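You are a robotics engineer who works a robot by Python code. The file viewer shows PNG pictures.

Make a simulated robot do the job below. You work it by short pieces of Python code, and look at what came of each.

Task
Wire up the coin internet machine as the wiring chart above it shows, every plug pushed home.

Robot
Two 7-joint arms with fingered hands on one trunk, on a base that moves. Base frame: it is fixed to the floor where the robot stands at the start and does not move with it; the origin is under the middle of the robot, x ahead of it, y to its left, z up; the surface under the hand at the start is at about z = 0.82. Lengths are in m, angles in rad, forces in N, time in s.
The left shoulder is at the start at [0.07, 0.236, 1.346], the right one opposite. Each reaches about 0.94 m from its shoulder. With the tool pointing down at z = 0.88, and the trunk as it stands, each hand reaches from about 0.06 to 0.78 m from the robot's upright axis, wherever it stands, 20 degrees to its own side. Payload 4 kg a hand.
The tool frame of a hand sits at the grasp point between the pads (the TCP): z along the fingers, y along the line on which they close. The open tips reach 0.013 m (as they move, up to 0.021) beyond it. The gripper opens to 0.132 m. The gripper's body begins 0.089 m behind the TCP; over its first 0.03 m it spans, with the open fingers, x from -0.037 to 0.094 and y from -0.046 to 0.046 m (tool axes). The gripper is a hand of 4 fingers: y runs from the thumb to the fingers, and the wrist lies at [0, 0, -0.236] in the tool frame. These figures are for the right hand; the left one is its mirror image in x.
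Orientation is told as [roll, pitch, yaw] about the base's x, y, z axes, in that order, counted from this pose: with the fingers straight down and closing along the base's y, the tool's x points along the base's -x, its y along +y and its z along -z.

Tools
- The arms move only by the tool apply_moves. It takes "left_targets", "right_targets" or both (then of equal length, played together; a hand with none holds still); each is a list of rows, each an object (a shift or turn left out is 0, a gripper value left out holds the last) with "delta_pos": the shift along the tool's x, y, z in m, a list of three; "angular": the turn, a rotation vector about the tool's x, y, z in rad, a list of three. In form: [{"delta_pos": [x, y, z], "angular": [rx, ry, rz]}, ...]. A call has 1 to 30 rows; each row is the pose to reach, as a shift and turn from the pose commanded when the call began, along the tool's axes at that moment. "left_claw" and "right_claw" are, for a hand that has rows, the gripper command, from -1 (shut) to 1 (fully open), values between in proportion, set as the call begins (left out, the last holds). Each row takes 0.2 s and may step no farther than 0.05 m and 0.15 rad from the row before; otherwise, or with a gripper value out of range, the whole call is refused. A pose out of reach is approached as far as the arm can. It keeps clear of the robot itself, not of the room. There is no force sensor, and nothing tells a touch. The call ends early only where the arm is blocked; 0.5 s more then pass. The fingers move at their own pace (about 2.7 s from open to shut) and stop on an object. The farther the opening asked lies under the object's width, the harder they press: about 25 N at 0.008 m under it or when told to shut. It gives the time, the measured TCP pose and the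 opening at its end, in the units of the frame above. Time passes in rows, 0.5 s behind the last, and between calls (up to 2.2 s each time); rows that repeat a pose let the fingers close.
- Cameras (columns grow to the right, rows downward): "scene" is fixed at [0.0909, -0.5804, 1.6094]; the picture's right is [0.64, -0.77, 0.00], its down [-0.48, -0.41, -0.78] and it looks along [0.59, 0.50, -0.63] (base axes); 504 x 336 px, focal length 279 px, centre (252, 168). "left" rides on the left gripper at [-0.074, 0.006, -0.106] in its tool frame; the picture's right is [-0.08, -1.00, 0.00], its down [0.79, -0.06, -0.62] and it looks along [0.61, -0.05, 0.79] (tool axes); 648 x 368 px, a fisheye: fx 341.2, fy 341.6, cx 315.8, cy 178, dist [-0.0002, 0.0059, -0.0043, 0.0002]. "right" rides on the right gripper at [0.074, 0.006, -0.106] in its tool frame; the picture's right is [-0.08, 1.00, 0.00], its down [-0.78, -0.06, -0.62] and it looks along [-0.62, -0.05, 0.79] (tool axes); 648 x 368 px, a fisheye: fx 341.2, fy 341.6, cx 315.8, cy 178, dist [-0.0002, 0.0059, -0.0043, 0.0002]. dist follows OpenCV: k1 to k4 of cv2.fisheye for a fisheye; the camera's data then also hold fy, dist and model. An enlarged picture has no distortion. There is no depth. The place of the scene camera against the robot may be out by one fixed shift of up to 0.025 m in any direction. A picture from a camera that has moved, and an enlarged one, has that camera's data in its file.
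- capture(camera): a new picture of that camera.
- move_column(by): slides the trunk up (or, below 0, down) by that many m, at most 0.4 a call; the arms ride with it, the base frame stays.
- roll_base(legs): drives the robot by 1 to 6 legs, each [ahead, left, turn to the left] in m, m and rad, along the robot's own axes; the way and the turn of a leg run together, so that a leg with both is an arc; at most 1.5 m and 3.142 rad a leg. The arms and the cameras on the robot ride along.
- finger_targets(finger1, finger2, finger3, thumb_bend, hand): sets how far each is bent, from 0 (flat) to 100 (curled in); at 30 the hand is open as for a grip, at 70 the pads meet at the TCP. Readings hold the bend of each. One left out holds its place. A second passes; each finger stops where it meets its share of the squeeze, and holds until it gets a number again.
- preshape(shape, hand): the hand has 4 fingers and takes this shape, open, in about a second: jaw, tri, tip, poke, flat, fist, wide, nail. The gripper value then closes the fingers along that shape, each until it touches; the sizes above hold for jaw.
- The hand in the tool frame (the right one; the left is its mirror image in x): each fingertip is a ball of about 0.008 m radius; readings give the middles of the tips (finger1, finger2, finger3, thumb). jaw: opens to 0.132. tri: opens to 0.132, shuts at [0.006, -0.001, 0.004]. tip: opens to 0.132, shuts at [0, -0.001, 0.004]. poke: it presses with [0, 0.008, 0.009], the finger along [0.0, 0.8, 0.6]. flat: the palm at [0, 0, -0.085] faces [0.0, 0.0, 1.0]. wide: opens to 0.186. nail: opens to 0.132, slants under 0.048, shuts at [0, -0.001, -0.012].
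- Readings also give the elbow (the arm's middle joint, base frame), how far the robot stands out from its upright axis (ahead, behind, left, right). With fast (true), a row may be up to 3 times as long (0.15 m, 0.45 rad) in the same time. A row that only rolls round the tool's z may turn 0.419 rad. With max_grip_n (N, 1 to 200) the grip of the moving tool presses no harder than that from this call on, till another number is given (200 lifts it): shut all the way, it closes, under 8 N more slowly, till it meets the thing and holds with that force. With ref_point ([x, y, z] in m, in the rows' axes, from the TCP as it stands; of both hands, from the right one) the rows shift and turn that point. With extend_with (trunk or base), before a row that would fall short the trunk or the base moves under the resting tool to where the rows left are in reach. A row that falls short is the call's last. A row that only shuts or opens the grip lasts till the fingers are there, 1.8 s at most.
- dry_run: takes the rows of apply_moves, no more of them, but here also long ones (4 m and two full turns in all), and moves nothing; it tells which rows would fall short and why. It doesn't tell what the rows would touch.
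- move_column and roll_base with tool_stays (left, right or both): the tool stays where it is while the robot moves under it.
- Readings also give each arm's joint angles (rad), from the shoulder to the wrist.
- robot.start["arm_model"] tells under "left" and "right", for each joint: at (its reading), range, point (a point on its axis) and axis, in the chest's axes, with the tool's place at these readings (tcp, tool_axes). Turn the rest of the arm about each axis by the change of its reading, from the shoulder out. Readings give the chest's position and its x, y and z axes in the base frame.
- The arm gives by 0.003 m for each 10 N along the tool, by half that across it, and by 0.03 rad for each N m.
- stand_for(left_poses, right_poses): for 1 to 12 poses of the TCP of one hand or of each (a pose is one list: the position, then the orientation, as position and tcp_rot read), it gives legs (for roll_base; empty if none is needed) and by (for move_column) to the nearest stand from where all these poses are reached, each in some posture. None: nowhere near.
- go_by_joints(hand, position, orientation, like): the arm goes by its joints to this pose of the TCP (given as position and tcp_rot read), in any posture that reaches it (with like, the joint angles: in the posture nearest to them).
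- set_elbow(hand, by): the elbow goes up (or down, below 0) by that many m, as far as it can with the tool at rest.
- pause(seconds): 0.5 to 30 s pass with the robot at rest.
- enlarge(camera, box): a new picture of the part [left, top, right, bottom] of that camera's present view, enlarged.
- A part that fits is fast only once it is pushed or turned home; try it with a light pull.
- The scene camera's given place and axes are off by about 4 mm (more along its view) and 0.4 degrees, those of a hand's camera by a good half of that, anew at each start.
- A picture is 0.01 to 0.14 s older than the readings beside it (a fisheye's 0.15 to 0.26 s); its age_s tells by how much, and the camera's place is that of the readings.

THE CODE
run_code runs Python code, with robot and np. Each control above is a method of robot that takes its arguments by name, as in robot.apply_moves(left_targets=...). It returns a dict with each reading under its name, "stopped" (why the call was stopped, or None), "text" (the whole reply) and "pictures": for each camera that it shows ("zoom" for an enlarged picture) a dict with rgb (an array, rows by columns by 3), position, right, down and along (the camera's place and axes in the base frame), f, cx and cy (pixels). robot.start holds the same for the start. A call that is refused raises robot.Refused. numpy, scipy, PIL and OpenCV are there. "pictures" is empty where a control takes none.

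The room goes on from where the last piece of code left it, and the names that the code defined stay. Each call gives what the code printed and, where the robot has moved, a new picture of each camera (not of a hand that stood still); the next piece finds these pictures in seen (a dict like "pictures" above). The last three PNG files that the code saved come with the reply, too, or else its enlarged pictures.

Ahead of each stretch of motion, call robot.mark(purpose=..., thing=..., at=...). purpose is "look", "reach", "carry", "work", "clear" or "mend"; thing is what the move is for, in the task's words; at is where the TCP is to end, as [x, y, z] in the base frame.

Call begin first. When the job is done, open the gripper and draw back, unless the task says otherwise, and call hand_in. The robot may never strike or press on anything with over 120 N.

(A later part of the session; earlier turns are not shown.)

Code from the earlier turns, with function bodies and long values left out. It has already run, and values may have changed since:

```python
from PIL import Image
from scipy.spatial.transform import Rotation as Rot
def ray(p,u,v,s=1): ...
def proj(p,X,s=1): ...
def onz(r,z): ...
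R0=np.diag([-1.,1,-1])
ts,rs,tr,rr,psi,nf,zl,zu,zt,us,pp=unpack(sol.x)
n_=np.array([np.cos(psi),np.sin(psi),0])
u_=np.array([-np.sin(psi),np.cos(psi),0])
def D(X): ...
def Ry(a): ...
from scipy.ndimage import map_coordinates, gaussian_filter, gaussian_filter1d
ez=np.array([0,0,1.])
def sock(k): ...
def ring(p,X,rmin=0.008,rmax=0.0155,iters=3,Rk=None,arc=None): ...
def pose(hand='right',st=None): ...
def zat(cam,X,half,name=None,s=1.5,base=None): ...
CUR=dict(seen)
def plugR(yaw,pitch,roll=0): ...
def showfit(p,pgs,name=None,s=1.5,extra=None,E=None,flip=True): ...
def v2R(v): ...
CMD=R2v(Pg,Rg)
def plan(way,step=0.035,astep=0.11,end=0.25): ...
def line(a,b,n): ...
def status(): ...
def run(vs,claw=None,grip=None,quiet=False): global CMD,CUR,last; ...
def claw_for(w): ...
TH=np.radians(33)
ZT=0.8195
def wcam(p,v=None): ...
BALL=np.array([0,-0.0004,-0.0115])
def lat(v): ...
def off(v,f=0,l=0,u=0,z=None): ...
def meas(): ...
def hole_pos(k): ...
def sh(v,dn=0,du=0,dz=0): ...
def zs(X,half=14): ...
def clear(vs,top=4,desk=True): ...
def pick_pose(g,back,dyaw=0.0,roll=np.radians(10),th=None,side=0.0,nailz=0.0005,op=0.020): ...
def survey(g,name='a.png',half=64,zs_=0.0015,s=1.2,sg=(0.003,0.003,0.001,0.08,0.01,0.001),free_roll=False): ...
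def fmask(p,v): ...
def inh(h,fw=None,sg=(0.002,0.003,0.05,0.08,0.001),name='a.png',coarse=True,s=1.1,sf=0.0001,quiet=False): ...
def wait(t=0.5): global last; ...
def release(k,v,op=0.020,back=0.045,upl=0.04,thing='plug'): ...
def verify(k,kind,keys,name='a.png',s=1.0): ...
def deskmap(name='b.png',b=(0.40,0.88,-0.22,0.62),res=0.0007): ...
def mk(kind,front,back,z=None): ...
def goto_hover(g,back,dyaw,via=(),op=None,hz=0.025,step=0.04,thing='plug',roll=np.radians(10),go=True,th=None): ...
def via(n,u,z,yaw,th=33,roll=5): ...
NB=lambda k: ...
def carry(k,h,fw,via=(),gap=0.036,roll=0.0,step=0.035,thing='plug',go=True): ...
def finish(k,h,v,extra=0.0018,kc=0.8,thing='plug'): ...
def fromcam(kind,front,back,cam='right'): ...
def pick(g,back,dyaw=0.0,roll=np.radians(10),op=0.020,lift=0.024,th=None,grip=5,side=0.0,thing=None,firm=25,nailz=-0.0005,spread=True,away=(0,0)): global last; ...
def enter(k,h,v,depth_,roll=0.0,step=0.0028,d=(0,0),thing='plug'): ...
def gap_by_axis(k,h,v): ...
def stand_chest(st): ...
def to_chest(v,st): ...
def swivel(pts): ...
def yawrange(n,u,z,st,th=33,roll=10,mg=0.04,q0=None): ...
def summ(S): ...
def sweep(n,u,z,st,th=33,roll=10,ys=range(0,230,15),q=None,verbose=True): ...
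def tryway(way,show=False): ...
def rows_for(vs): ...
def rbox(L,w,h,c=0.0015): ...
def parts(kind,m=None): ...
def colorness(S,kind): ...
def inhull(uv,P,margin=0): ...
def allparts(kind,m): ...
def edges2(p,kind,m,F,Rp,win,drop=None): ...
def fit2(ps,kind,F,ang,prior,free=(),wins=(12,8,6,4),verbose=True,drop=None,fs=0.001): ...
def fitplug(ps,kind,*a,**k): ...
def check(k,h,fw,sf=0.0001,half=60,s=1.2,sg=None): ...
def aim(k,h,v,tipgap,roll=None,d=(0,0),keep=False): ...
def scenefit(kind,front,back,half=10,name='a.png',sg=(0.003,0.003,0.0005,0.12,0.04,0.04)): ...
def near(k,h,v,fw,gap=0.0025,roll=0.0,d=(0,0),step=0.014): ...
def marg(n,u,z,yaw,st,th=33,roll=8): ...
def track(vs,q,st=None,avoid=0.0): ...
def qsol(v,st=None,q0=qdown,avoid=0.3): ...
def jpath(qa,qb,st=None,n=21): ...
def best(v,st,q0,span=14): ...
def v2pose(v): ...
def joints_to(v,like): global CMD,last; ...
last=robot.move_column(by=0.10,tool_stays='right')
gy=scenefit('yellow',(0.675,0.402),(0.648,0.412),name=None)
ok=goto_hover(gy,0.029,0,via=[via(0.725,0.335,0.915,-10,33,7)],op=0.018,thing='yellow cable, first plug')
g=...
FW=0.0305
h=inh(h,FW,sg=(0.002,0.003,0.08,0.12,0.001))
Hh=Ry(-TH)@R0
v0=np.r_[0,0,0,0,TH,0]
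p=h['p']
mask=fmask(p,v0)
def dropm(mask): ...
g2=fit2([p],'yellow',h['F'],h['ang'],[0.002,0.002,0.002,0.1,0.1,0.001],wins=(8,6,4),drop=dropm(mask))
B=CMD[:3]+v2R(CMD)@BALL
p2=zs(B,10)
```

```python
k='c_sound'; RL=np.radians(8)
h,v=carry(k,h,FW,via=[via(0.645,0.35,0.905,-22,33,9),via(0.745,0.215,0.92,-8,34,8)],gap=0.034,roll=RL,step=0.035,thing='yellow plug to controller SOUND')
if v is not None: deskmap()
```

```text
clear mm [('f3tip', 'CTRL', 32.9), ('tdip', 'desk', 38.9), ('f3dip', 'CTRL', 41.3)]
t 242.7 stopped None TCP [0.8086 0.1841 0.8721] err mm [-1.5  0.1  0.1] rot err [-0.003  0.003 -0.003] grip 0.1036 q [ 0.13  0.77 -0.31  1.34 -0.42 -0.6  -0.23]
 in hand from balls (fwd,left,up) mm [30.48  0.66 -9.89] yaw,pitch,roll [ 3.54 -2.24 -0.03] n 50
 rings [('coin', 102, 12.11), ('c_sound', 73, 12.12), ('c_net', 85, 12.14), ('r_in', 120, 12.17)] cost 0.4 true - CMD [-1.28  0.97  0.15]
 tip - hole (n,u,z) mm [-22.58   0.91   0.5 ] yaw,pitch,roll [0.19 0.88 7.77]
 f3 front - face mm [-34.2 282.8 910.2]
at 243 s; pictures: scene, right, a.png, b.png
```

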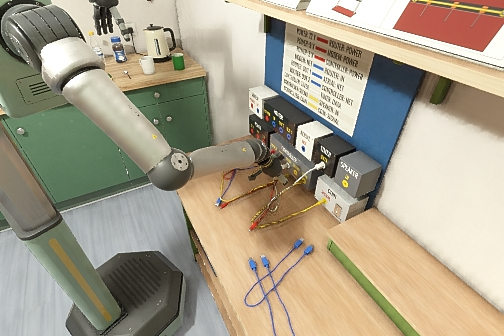

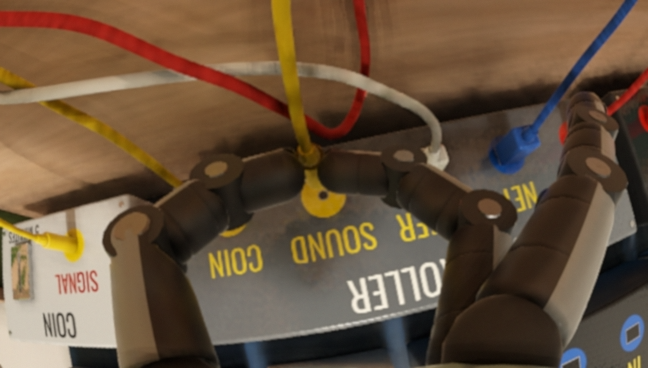

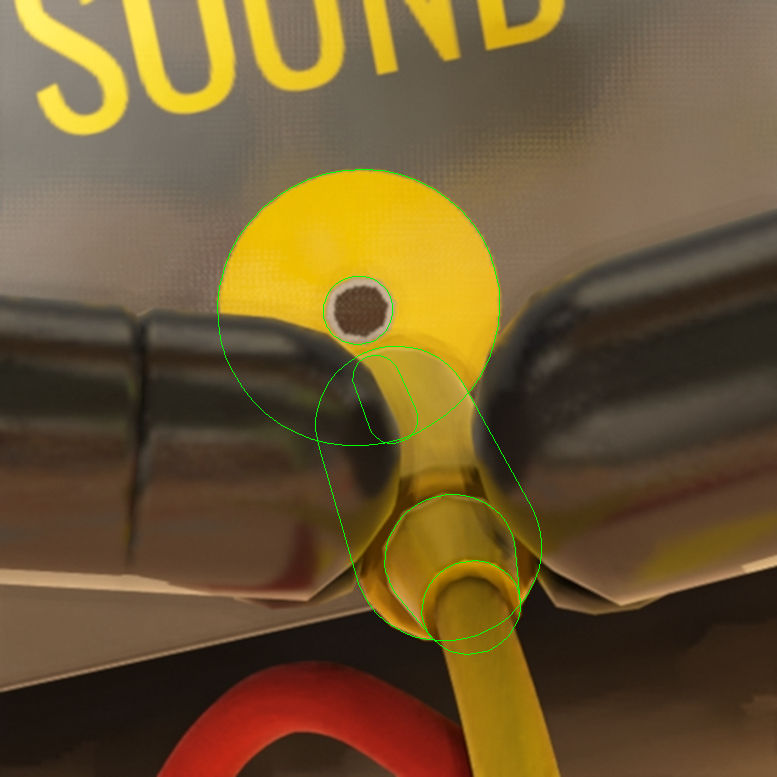

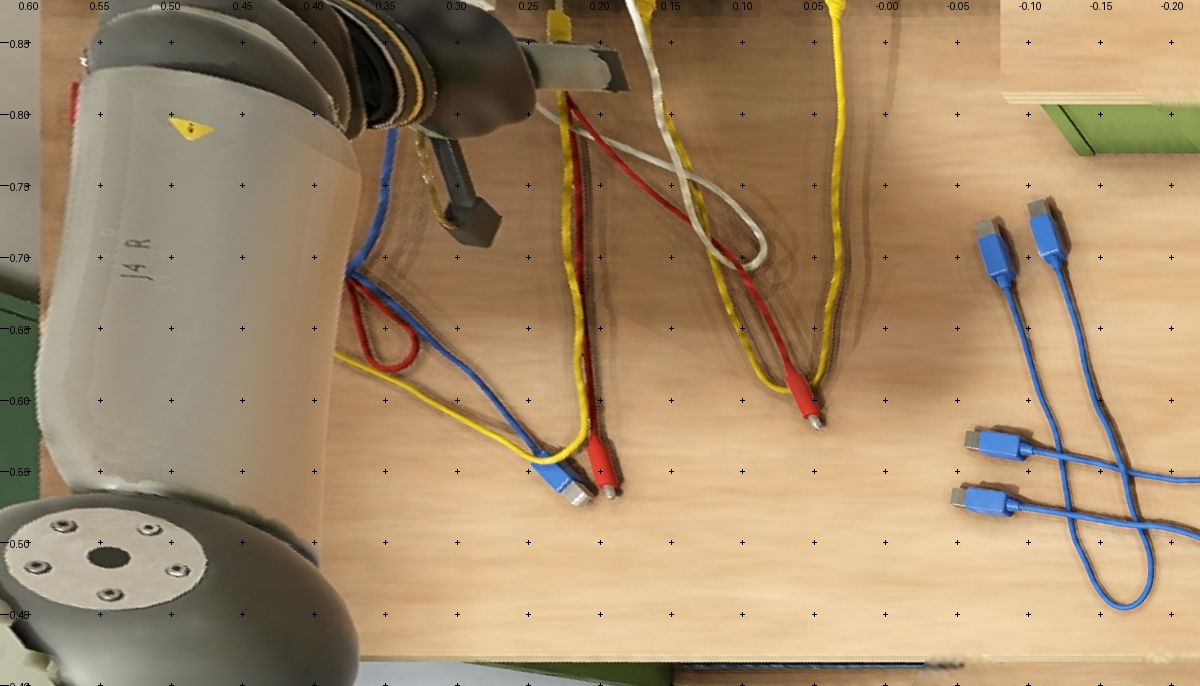

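```python
YB=np.radians(1.0); TN='yellow plug into controller SOUND'
h,v=near(k,h,v,FW,gap=0.002,roll=RL)
```

```text
t 244.3 stopped None TCP [0.8305 0.182  0.8726] err mm [-0.2 -0.6  0.5] rot err [-0.002 -0.002 -0.002] grip 0.1036 q [ 0.21  0.76 -0.32  1.24 -0.47 -0.56 -0.26]
 in hand from balls (fwd,left,up) mm [ 30.59   0.66 -10.  ] yaw,pitch,roll [ 3.54 -2.41 -0.01] n 56
 rings [('coin', 102, 12.05), ('c_sound', 56, 11.89)] cost 0.59 true - CMD [-0.85  0.25  0.04]
 tip - hole (n,u,z) mm [-1.46 -0.64 -0.04] yaw,pitch,roll [1.13 0.17 8.07]
 f3 front - face mm [-14.5 280.7 910.4]
at 244 s; pictures: scene, right, a.png
```

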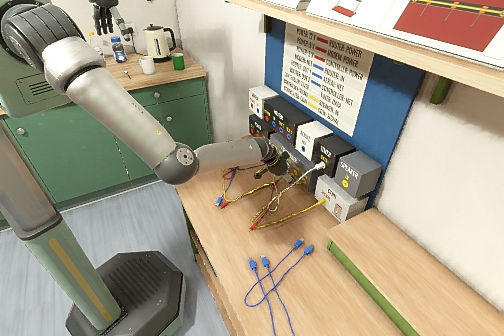

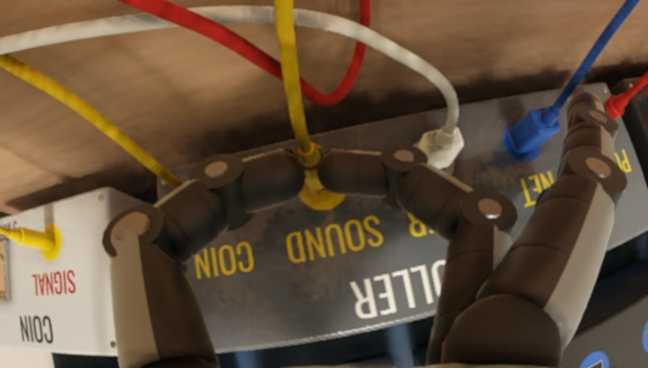

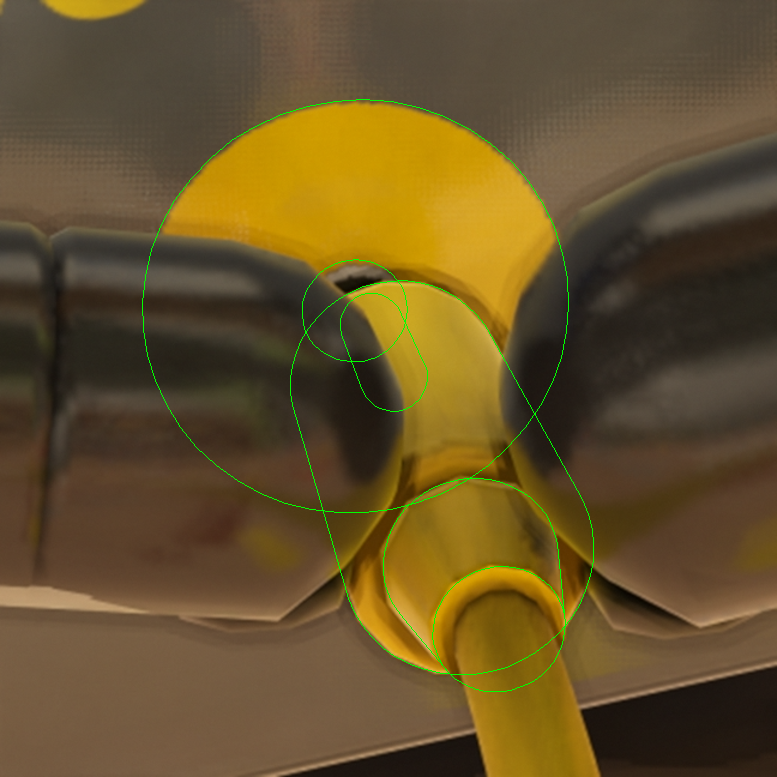

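```python
enter(k,h,v,0.0095,roll=RL,step=0.0028,thing=TN,d=(-0.0001,0))
h2,v=check(k,h,None,sf=0.0015,half=45)
```

```text
t 246.1 stopped None TCP [0.8392 0.1833 0.872 ] err mm [-2.4  0.1 -0.2] rot err [ 0.006  0.002 -0.002] grip 0.1036 q [ 0.25  0.74 -0.32  1.18 -0.49 -0.55 -0.27]
 in hand from balls (fwd,left,up) mm [30.7   0.67 -9.06] yaw,pitch,roll [ 3.59 -0.34 -0.  ] n 55
 rings [('coin', 102, 12.09), ('c_sound', 45, 11.78), ('c_net', 85, 12.02)] cost 0.78 true - CMD [-3.23  0.57 -0.73]
 tip - hole (n,u,z) mm [7.2  0.09 0.4 ] yaw,pitch,roll [0.82 1.7  8.36]
 f3 front - face mm [ -5.4 281.5 910.2]
at 246 s; pictures: scene, right, a.png
```

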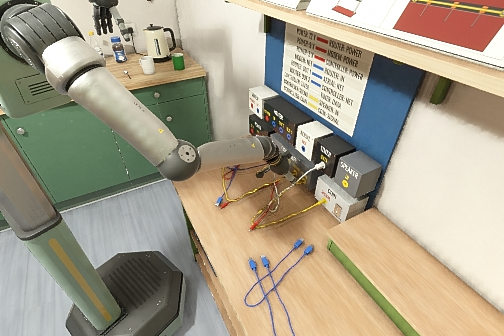

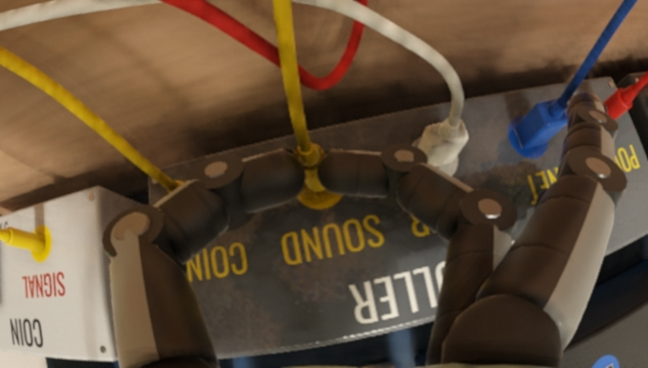

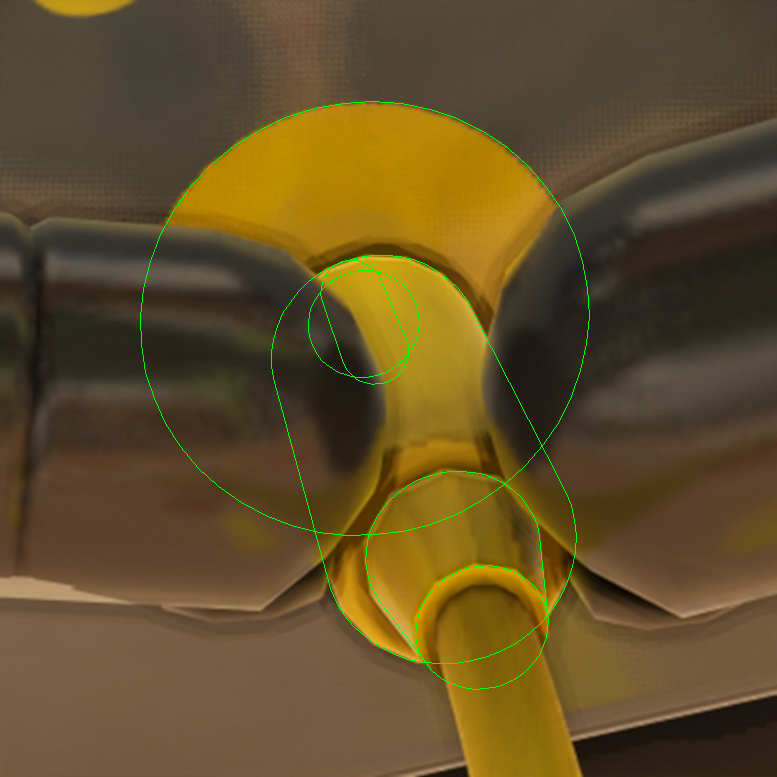

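```python
h3,v=finish(k,h2,v,extra=0.002,thing=TN); print(gap_by_axis(k,h3,v))
```

```text
t 248.0 stopped None TCP [0.8451 0.1832 0.8708] err mm [-4.  -0.3 -2.1] rot err [-0.     0.005  0.   ] grip 0.1034 q [ 0.28  0.73 -0.33  1.15 -0.49 -0.55 -0.28]
 in hand from balls (fwd,left,up) mm [30.42  0.17 -9.2 ] yaw,pitch,roll [2.9  0.42 0.06] n 55
 rings [('coin', 102, 12.08), ('c_net', 85, 12.06)] cost 0.49 true - CMD [-4.41  0.65 -1.33]
 tip - hole (n,u,z) mm [13.22 -0.07  0.41] yaw,pitch,roll [0.12 2.3  8.13]
 f3 front - face mm [  0.8 282.1 909.7]
(np.float64(-0.00024896185535560434), np.float64(-0.000533419041551042))
at 248 s; pictures: scene, right, a.png
```

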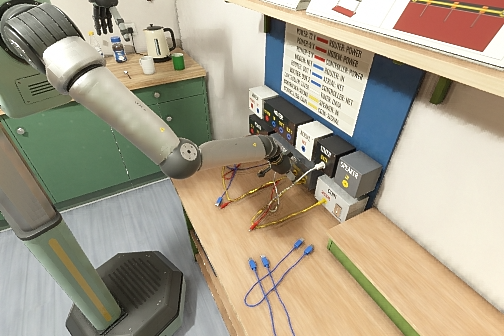

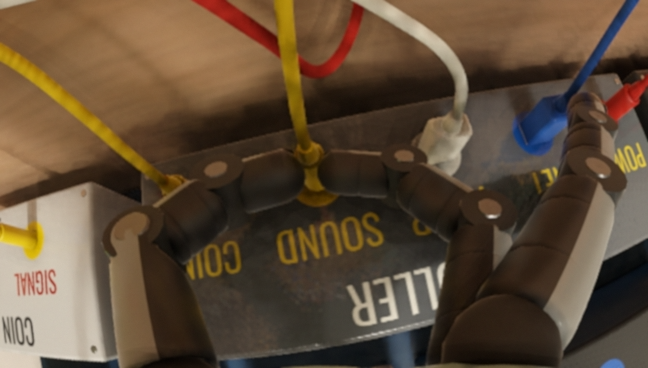

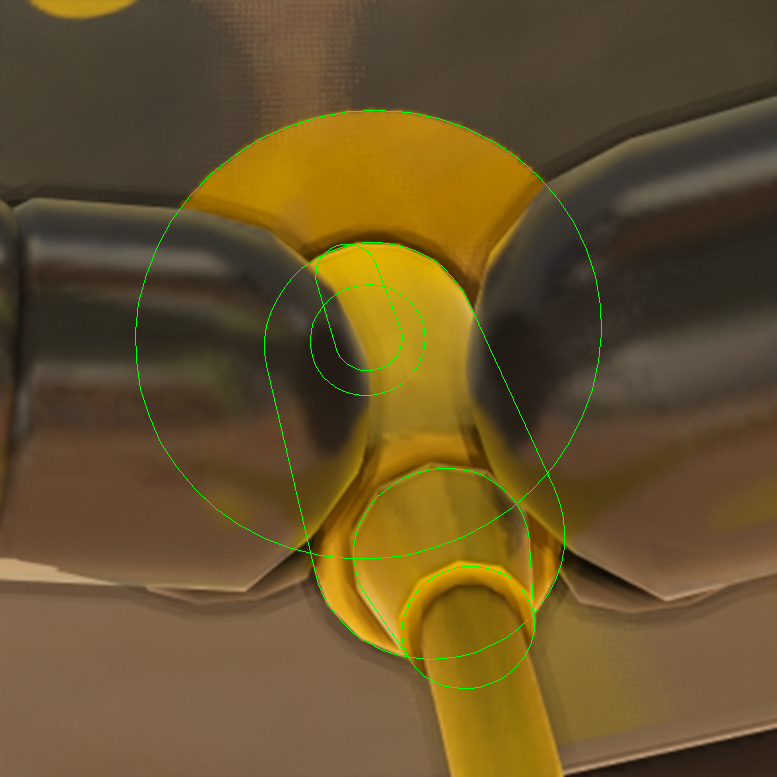

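```python
def sideview(k,kind,half=7,s=1.2,fit=True,roll=0):
    p=zs(sock(k)-n_*0.010,half)
    o=ring(p,sock(k),0.008,0.0165)
    d=np.zeros(3) if not o else o[0]-sock(k)
    q=dict(p); q['position']=np.array(p['position'])-d      # put the ring on its known place
    rect=kind in('blue','white')
    g=fit2([q],kind,hole_pos(k),[psi,0,0],[0.002,0.00015,0.00015,0.02,0.02,0.01 if rect else 0.001],wins=(8,6,4),verbose=False)
    print(k,'ring',None if not o else (o[2],round(o[1]*1000,2),(D(d)*1000).round(1)),'front - hole',(D(g['F']-hole_pos(k))*1000).round(2),np.degrees(g['ang']-[psi,0,0]).round(1),len(g['E'][0]))
    g0=dict(g); g0['F']=hole_pos(k); g0['R']=plugR(psi,0,0)
    t=np.linspace(0,2*np.pi,50); c=np.cos(t)[:,None]*u_+np.sin(t)[:,None]*ez
    return showfit(q,[],None,s,flip=False),showfit(q,[g0],None,s,extra=[sock(k)+0.01215*c],flip=False)
def tile(ims,name,cols=2):
    w,hh_=ims[0].size; rows=int(np.ceil(len(ims)/cols)); out=Image.new('RGB',(w*cols,hh_*rows))
    for i,im in enumerate(ims): out.paste(im,((i%cols)*w,(i//cols)*hh_))
    out.save(name)
ims=[]
for kk,kind in(('c_sound','yellow'),('coin','yellow'),('timer','white')): ims+=list(sideview(kk,kind))
tile(ims,'a.png')
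```

```text
c_sound ring (100, np.float64(12.1), array([-0. , -0.4,  0. ])) front - hole [-0.73 -0.33 -0.03] [ 0. -0. -0.] 29
coin ring (100, np.float64(12.13), array([-0. , -0.3, -0. ])) front - hole [-0.31 -0.16 -0.02] [ 0.1 -0.1  0. ] 82
timer ring (89, np.float64(12.08), array([-0. , -0.2,  0. ])) front - hole [-0.34 -0.09  0.02] [ 0.2 -0.1  0.2] 111
at 248 s; pictures: a.png
```

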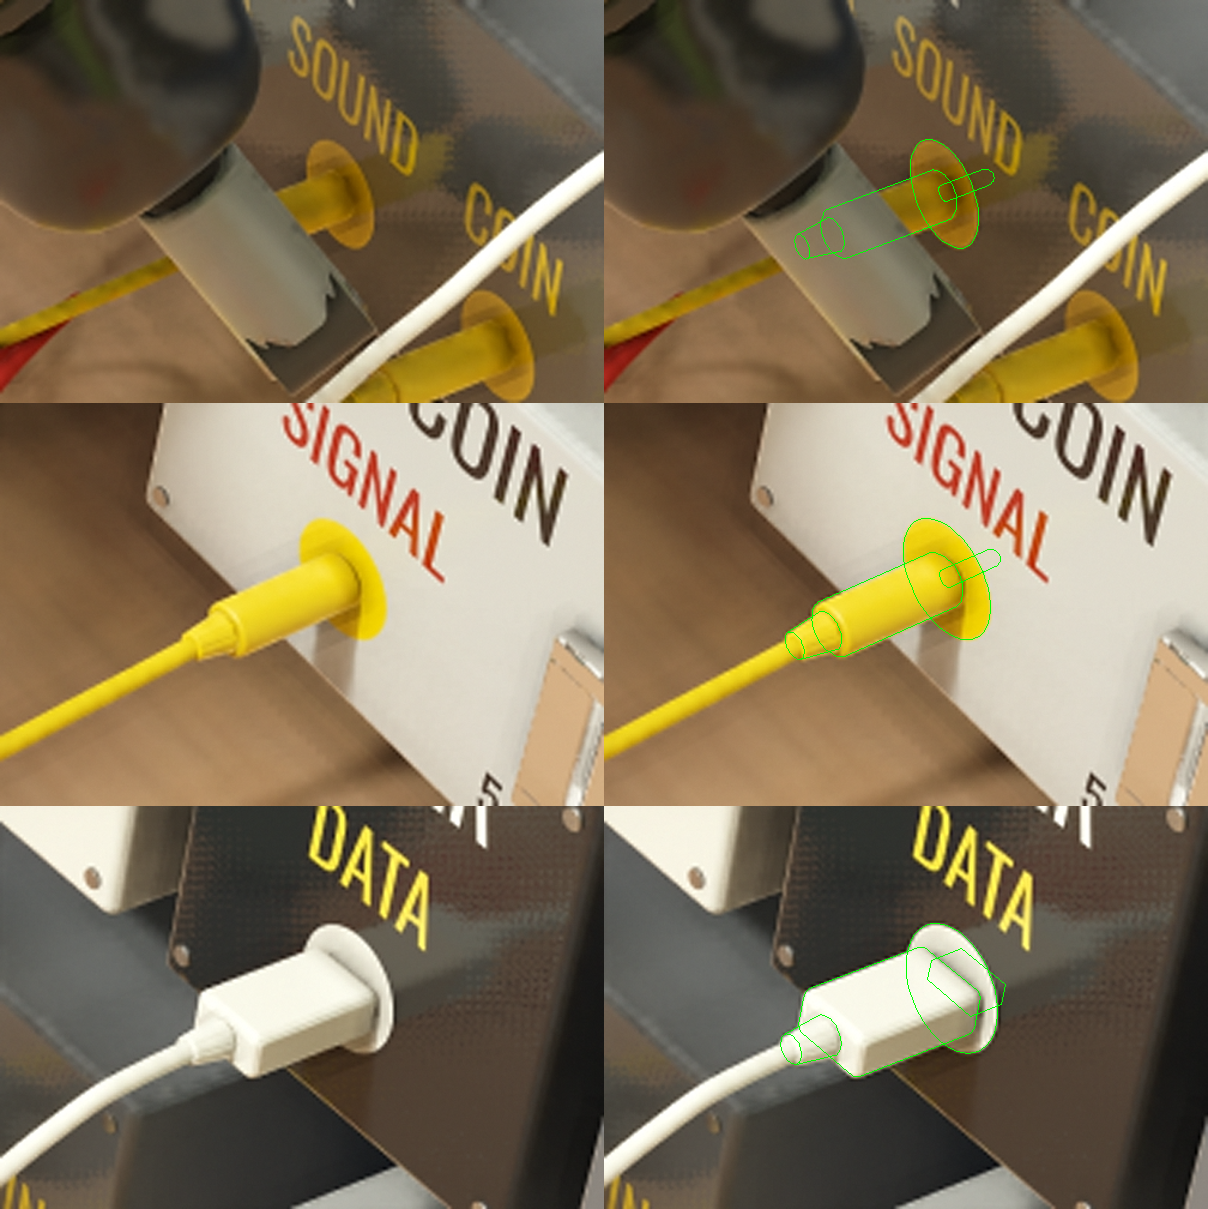

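```python
w=sh(CMD,0.0015,0,0.0004); w[3]+=np.radians(0.5); run([w],quiet=True); wait()
h4,v=check(k,h3,None,sf=0.0007,half=45); print(gap_by_axis(k,h4,v)); _=sideview(k,'yellow')
```

```text
t 249.0 stopped None TCP [0.8461 0.1824 0.872 ] err mm [-4.5 -1.1 -1.3] rot err [-0.001  0.006  0.002] grip 0.1034 q [ 0.28  0.73 -0.33  1.14 -0.5  -0.54 -0.29]
 in hand from balls (fwd,left,up) mm [30.44  0.02 -9.27] yaw,pitch,roll [2.54 0.3  0.07] n 57
 rings [('coin', 102, 12.0), ('c_net', 85, 12.02)] cost 0.86 true - CMD [-5.61  0.47 -1.54]
 tip - hole (n,u,z) mm [13.55 -0.1   0.41] yaw,pitch,roll [0.36 2.06 8.13]
 f3 front - face mm [  0.1 282.1 909.8]
(np.float64(-0.0008003649196726499), np.float64(-0.0008546739943146752))
c_sound ring (99, np.float64(12.1), array([ 0. , -0.4,  0. ])) front - hole [-0.68 -0.31 -0.03] [-0. -0. -0.] 28
at 249 s; pictures: scene, a.png
```

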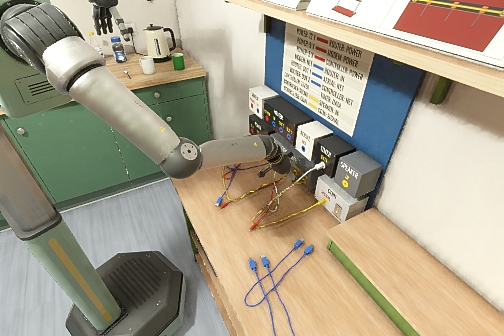

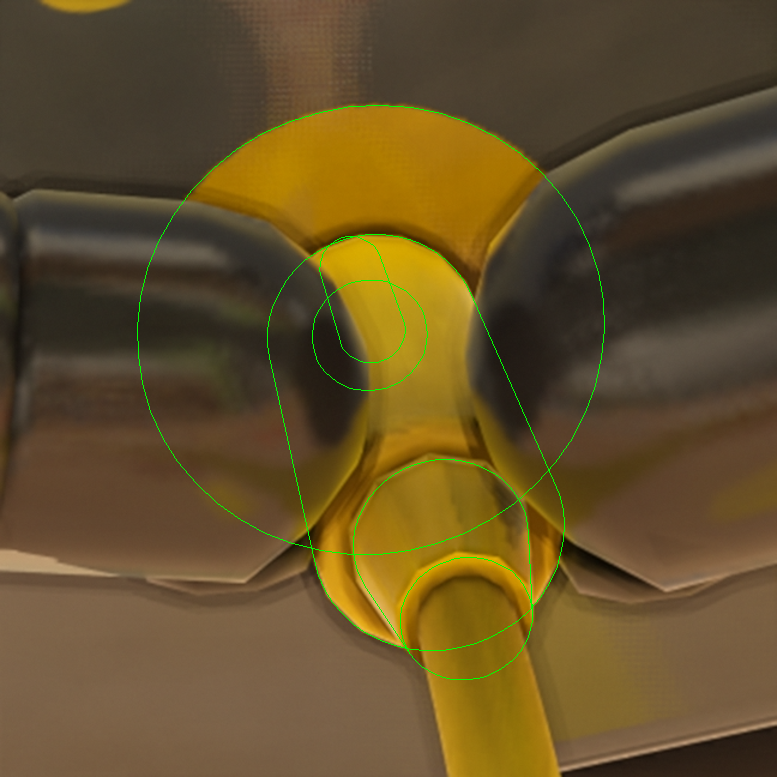

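```python
release(k,v,op=0.018,thing='yellow plug'); wait()
verify(k,'yellow',NB(k)); _=sideview(k,'yellow'); deskmap()
```

```text
t 251.5 stopped None TCP [0.7998 0.1778 0.9122] err mm [-0.3  0.   0.6] rot err [0.    0.001 0.003] grip 0.016 q [ 0.08  0.85 -0.23  1.47 -0.56 -0.62 -0.12]
t 252.0 stopped None TCP [0.8001 0.1779 0.912 ] err mm [-0.1  0.1  0.4] rot err [0.    0.001 0.003] grip 0.016 q [ 0.08  0.85 -0.23  1.46 -0.56 -0.62 -0.12]
c_sound front - hole mm [-0.06 -0.08  0.28] [ 0.   1.5 -0. ]
c_sound ring (101, np.float64(12.11), array([-0. , -0.4,  0. ])) front - hole [ 0.24  0.02 -0.04] [ 0.8  0.5 -0. ] 70
at 252 s; pictures: scene, right, a.png, b.png
```

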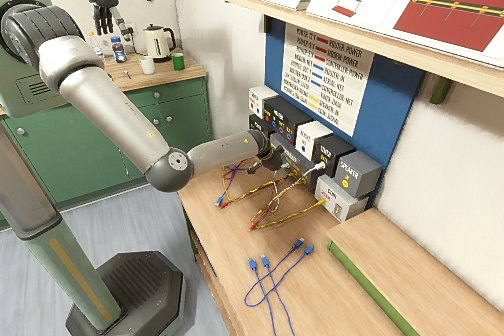

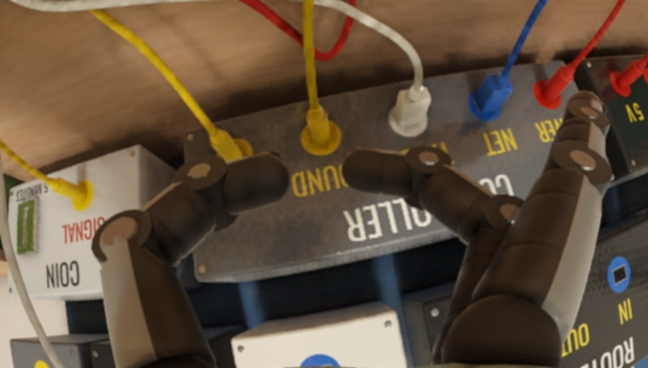

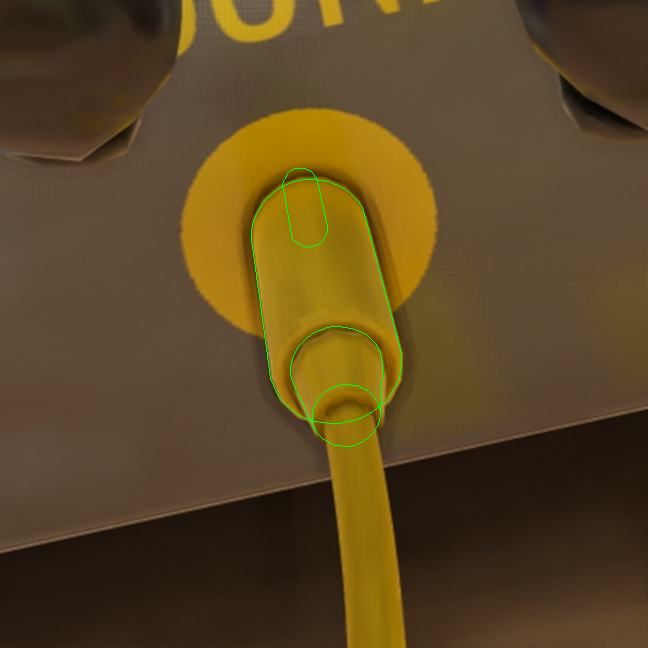

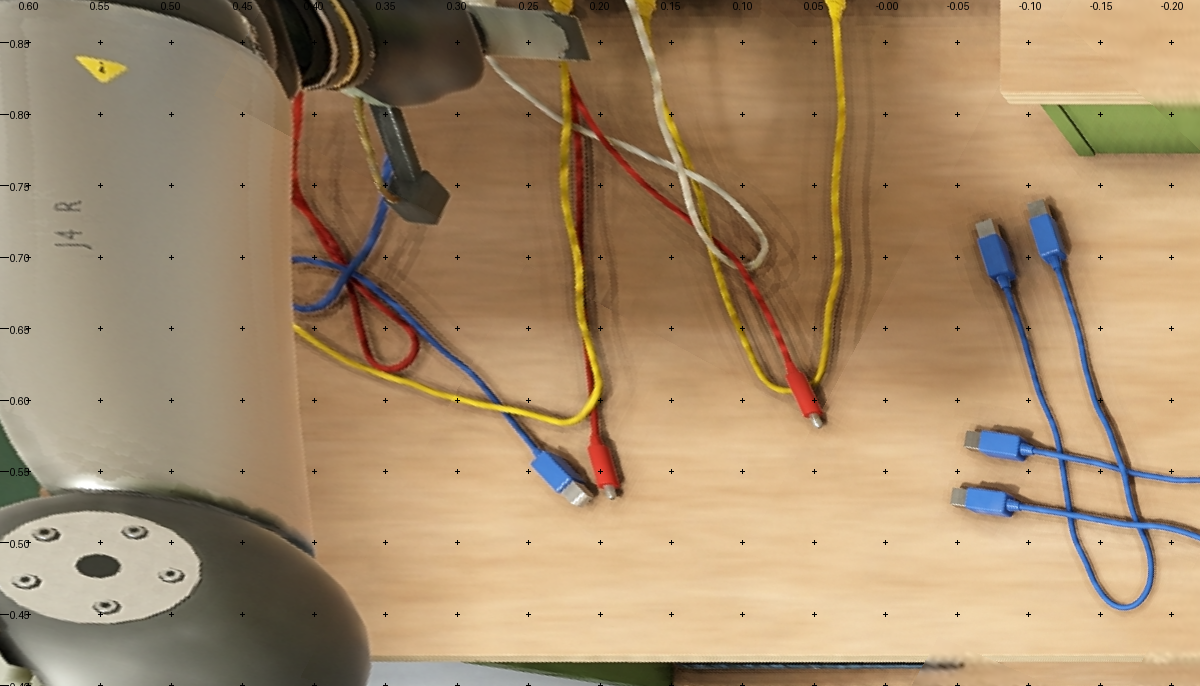

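```python
g=mk('yellow',(0.685,0.452),(0.667,0.43))
gp=pick_pose(g,0.029,0); w=off(gp,u=0.055,f=-0.02)
robot.mark(purpose='reach',thing='yellow cable, second plug',at=gp[:3].tolist())
vs=plan([via(0.74,0.25,0.935,12,33,9),w],step=0.04); clear(vs); print(tryway([via(0.74,0.25,0.935,12,33,9),w,gp]))
run(vs+[w],claw=claw_for(0.018),quiet=True); wait()
Image.fromarray(CUR['right']['rgb']).resize((1296,736),Image.LANCZOS).save('a.png')
```

```text
clear mm [('tdip', 'desk', 58.9), ('f3tip', 'CTRL', 60.4), ('f3tip', 'ROUTER', 65.4), ('f1tip', 'desk', 66.4)]
True
t 255.1 stopped None TCP [0.657  0.4179 0.8792] err mm [ 0.5 -0.6 -0.6] rot err [-0.002  0.004 -0.001] grip 0.016 q [ 0.22  0.72 -0.54  1.57 -0.8  -0.43 -0.56]
at 255 s; pictures: scene, right, a.png
```

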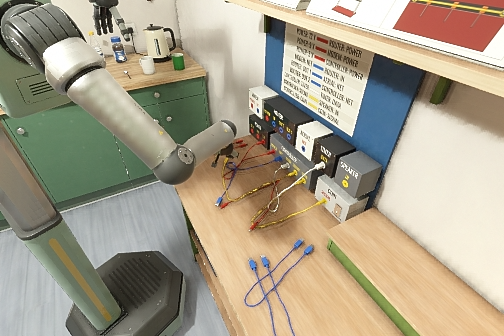

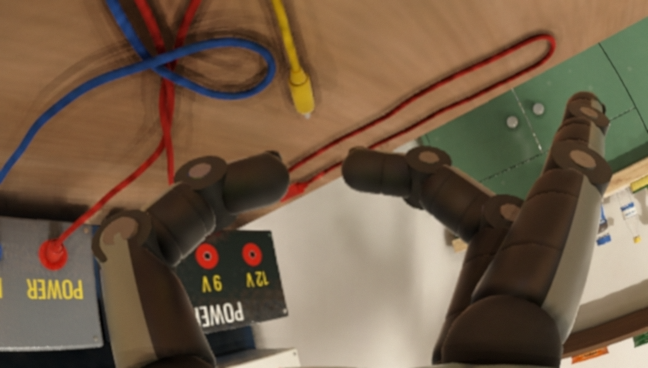

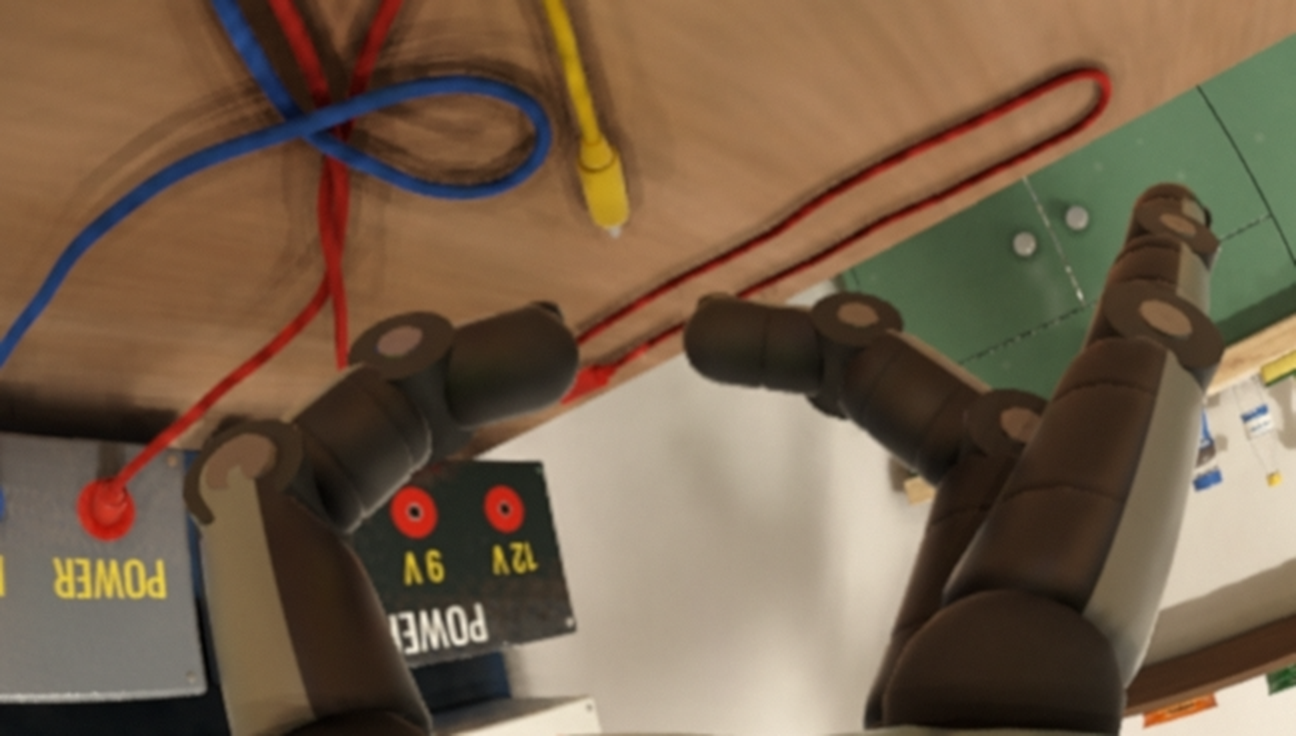

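```python
g=fromcam('yellow',(305,108),(299,79)); g=survey(g,half=50,name=None)
v=meas(); p=wcam(zat('right',g['F']-g['R'][:,0]*0.03+lat(CMD)*-0.015,60,base=wcam(CUR['right'],v)),v); showfit(p,[g],'a.png',1.4)
p2=zs(g['F']-g['R'][:,0]*0.03,14); showfit(p2,[g],'b.png',2,flip=False)
pw=wcam(CUR['right'],v); a=g['R'][:,0]; l=np.cross(ez,a)
for uv in((272,66),(262,50),(265,87),(230,42),(240,96)):
    print(uv,[ (np.array([(X-g['F'])@a,(X-g['F'])@l])*1000).round(0) for X in [onz(ray(pw,*uv),z) for z in (0.822,0.830)]])
```

```text
[0.6879 0.4606 0.8253] [0.6696 0.4377 0.8253]
yellow F [0.6867 0.4598 0.8253] yaw,pitch,roll deg [52.53  0.52  0.01] {} sd [0.43 0.26 0.28] [0.12 0.35 0.06] n [129] cost 4.1
 from balls [ 57.4   5.2 -63.6] yaw rel 1.9
(272, 66) [array([-40., -11.]), array([-50., -11.])]
(262, 50) [array([-53., -13.]), array([-62., -12.])]
(265, 87) [array([-25., -18.]), array([-36., -17.])]
(230, 42) [array([-64., -25.]), array([-72., -23.])]
(240, 96) [array([-23., -33.]), array([-34., -30.])]
at 255 s; pictures: a.png, b.png
```

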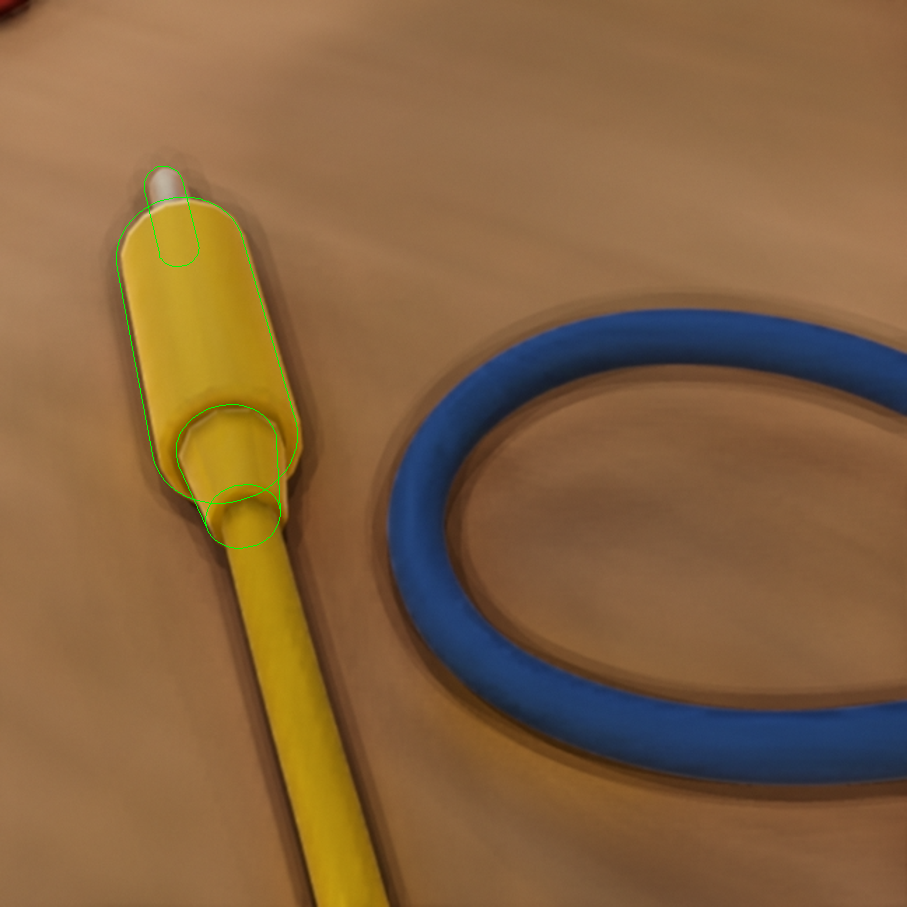

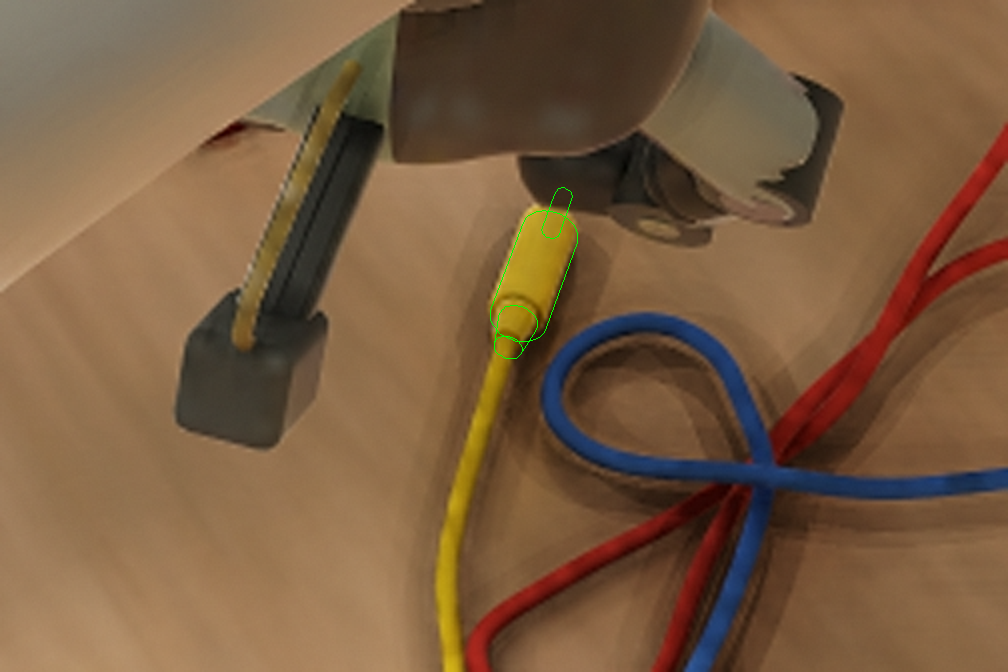

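```python
from scipy.ndimage import distance_transform_edt
def skel(p,kind):
    m=colorness(p['rgb'].astype(float),kind)>0.6; return distance_transform_edt(m)
d2=skel(p2,'blue'); d1=skel(p,'blue'); H_,W_=d1.shape
for x,y in((416,520),(450,420),(530,362),(670,337),(850,360),(470,660),(600,720)):
    u0=W_-1-((x+0.5)/1.4-0.5); v0_=H_-1-((y+0.5)/1.4-0.5); r=ray(p,u0,v0_); zz=np.arange(0.819,0.845,0.0003)
    X=np.array([onz(r,z) for z in zz]); uv=proj(p2,X); sc=map_coordinates(d2,[uv[:,1],uv[:,0]],order=1); i=sc.argmax()
    print((x,y),'z',round(zz[i]-ZT,4),'along,left',(np.array([(X[i]-g['F'])@a,(X[i]-g['F'])@l])*1000).round(0),round(sc[i],1))
```

```text
(416, 520) z 0.0073 along,left [-43. -11.] 4.7
(450, 420) z 0.0112 along,left [-39. -16.] 4.4
(530, 362) z 0.0193 along,left [-46. -21.] 4.3
(670, 337) z 0.0046 along,left [-27. -34.] 4.8
(850, 360) z 0.0094 along,left [-41. -43.] 4.5
(470, 660) z 0.0013 along,left [-51. -12.] 4.8
(600, 720) z -0.0005 along,left [-57. -19.] 3.8
at 255 s; pictures: none, as the robot has not moved
```

```python
def pick(g,back,dyaw=0.0,roll=np.radians(10),op=0.020,lift=0.024,th=None,grip=5,side=0.0,thing=None,firm=25,nailz=-0.0005,spread=True,away=(0,0),f0=0.0):
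    global last
    gp=pick_pose(g,back,dyaw,roll,th,side,nailz=nailz,op=op); clear([gp],3)
    way=[off(gp,u=0.010),gp] if not f0 else [off(gp,u=0.010,f=f0),off(gp,u=0.001,f=f0),gp]
    run(plan(way,step=0.009),quiet=True); e=D(pose()[0]-CMD[:3])*1000
    drop_=(op-(g['m']['w']-0.006))/2*np.sin(roll)
    g2=off(gp,u=-drop_)
    run([off(gp,u=-drop_*0.5),g2,g2,g2,g2],claw=-1,grip=grip,quiet=True); e2=D(pose()[0]-CMD[:3])*1000
    print(' down err',e.round(1),'shut err',e2.round(1),'grip',last['right_grip_width'],last['right_bend'])
    w=off(g2,u=lift*0.6); w2=sh(off(g2,u=lift+0.008),*away)
    robot.mark(purpose='carry',thing=thing or 'plug',at=w2[:3].tolist())
    run(line(g2,w,2),quiet=True)
    run(line(w,w2,4)+[w2],claw=-1 if firm else None,grip=firm,quiet=True); print(' firm',last['right_grip_width'],last['right_fingertips'][1::2])
    if spread:
        last=robot.finger_targets(hand='right',finger1=0,finger3=0); CUR['right']=robot.capture(camera='right')['pictures']['right']; status()
    else: wait()
    print(last['right_fingertips'],last['right_bend'])
    R=v2R(gp); h=dict(kind=g['kind'],Ft=R.T@(g['F']-g2[:3]+side*lat(gp)),Rt=R.T@g['R'])
    if g['kind'] in('red','yellow'):
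        Hh=Ry(-TH)@R0; a_=Rot.from_matrix(Hh@h['Rt']).as_euler('ZYX'); f_=Hh@(h['Ft']-BALL); f_[1]*=0.4
        h['Ft']=BALL+Hh.T@f_; h['Rt']=Hh.T@plugR(a_[0]*0.4,-a_[1],0)
    return h
DY=np.radians(10)
ok=goto_hover(g,0.0225,DY,hz=0.012,op=None,thing='yellow cable, second plug',go=False)
hv=off(pick_pose(g,0.029,DY,nailz=-0.0005,op=0.018),u=0.024,f=0.006)
run(plan([hv],step=0.03),quiet=True); wait(); g=survey(g,half=54)
```

```text
clear mm [('tdip', 'desk', 3.9), ('f1tip', 'desk', 11.4), ('f2dip', 'desk', 16.8), ('f1dip', 'desk', 20.8)]
t 256.8 stopped None TCP [0.6746 0.4467 0.8486] err mm [0.1 0.4 1. ] rot err [ 0.004 -0.002 -0.002] grip 0.016 q [ 0.4   0.62 -0.64  1.27 -0.86 -0.28 -0.8 ]
yellow F [0.6873 0.4598 0.825 ] yaw,pitch,roll deg [52.44  0.5   0.01] {} sd [0.23 0.19 0.14] [0.12 0.25 0.06] n [162] cost 5.3
 from balls [ 24.   -3.1 -32.5] yaw rel -10.1
at 257 s; pictures: scene, right, a.png
```

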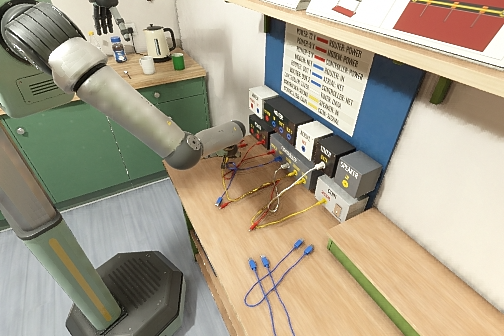

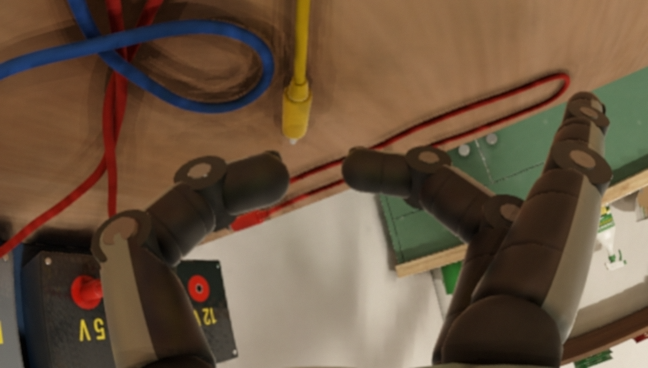

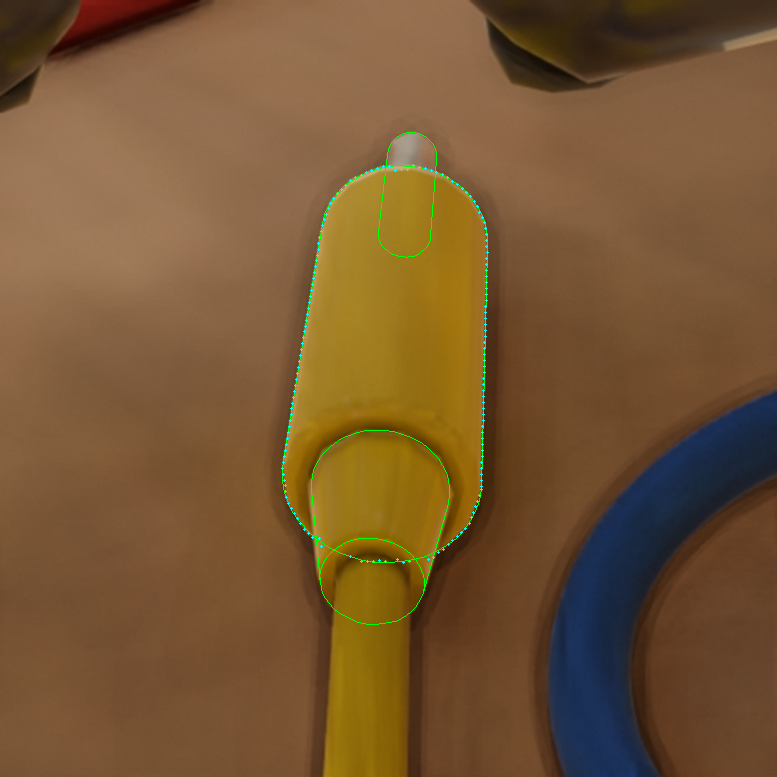

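```python
h=pick(g,0.029,DY,op=0.017,lift=0.024,thing='yellow cable, second plug',f0=0.006,away=(-0.004,0.0))
h=inh(h,FW,sg=(0.002,0.003,0.1,0.12,0.001))
```

```text
clear mm [('tdip', 'desk', 2.6), ('f1tip', 'desk', 10.1), ('f2dip', 'desk', 15.5)]
 down err [ 0.3 -0.2  1. ] shut err [-0.1  0.6  0.1] grip 0.0027 [18.0, 74.0, 14.0, 88.0]
 firm 0.0011 [[-0.0002, 0.0092, -0.0099], [0.0004, -0.013, -0.0113]]
t 263.4 stopped None TCP [0.6685 0.4418 0.8545] err mm [0.2 0.8 0.1] rot err [ 0.003 -0.002 -0.002] grip 0.0992 q [ 0.38  0.64 -0.64  1.32 -0.87 -0.28 -0.78]
[[0.0237, 0.0995, -0.009], [-0.0002, 0.0092, -0.0099], [-0.024, 0.1028, -0.0132], [0.0004, -0.013, -0.0113]] [5.0, 74.0, 0.0, 88.0]
 in hand from balls (fwd,left,up) mm [30.53 -0.98 -7.14] yaw,pitch,roll [-0.97  1.17 -0.02] n 52
at 263 s; pictures: scene, right, a.png
```

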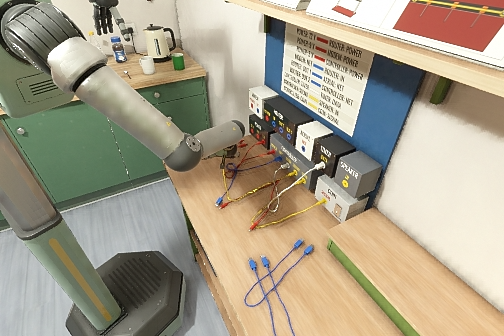

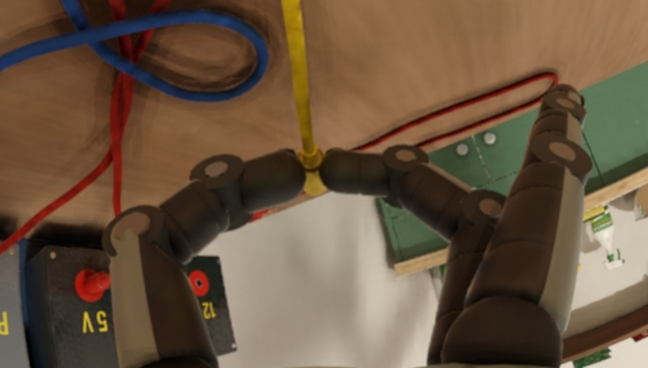

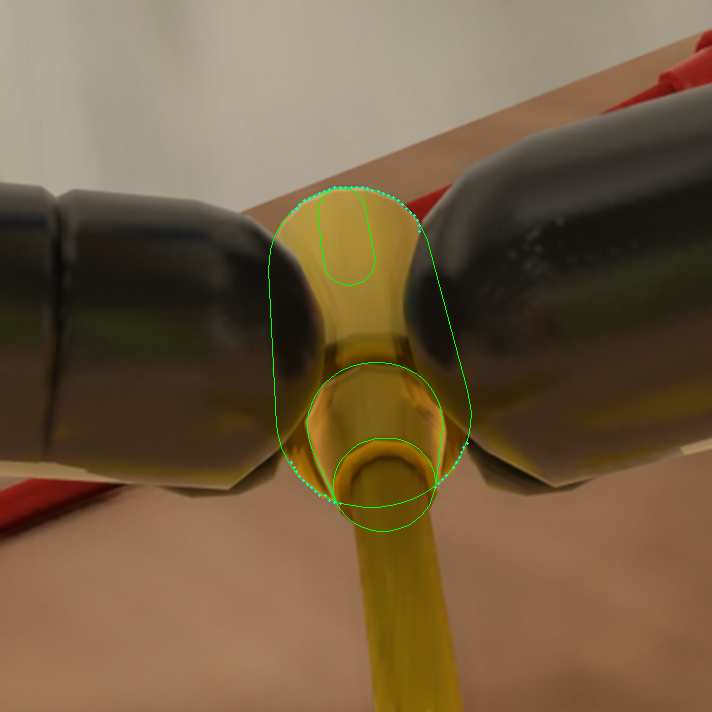

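```python
k='spk'; RL=np.radians(10); YB=0.0
h,v=carry(k,h,FW,via=[via(0.66,0.40,0.94,50,33,10),via(0.675,0.22,1.06,18,33,10),via(0.73,0.0,1.065,2,33,10)],gap=0.034,roll=RL,step=0.04,thing='yellow plug to speaker IN')
if v is not None: deskmap()
```

```text
clear mm [('f3tip', 'TIMER', 38.3), ('f3dip', 'TIMER', 44.5), ('tdip', 'desk', 51.3)]
t 268.9 stopped None TCP [ 0.8103 -0.0601  1.0056] err mm [ 0.3  1.5 -0.7] rot err [ 0.    -0.    -0.003] grip 0.1012 q [-0.02  1.25 -0.06  1.12 -0.82 -0.   -0.13]
 in hand from balls (fwd,left,up) mm [30.51 -0.02 -6.45] yaw,pitch,roll [ 1.21  3.63 -0.07] n 53
 rings [('coin', 101, 12.12), ('spk', 84, 12.03), ('timer', 93, 12.11)] cost 0.7 true - CMD [ 0.3   0.41 -0.21]
 tip - hole (n,u,z) mm [-21.05   1.31   1.26] yaw,pitch,roll [ 1.48  2.81 10.09]
 f3 front - face mm [ -38.    36.  1047.7]
at 269 s; pictures: scene, right, a.png, b.png
```

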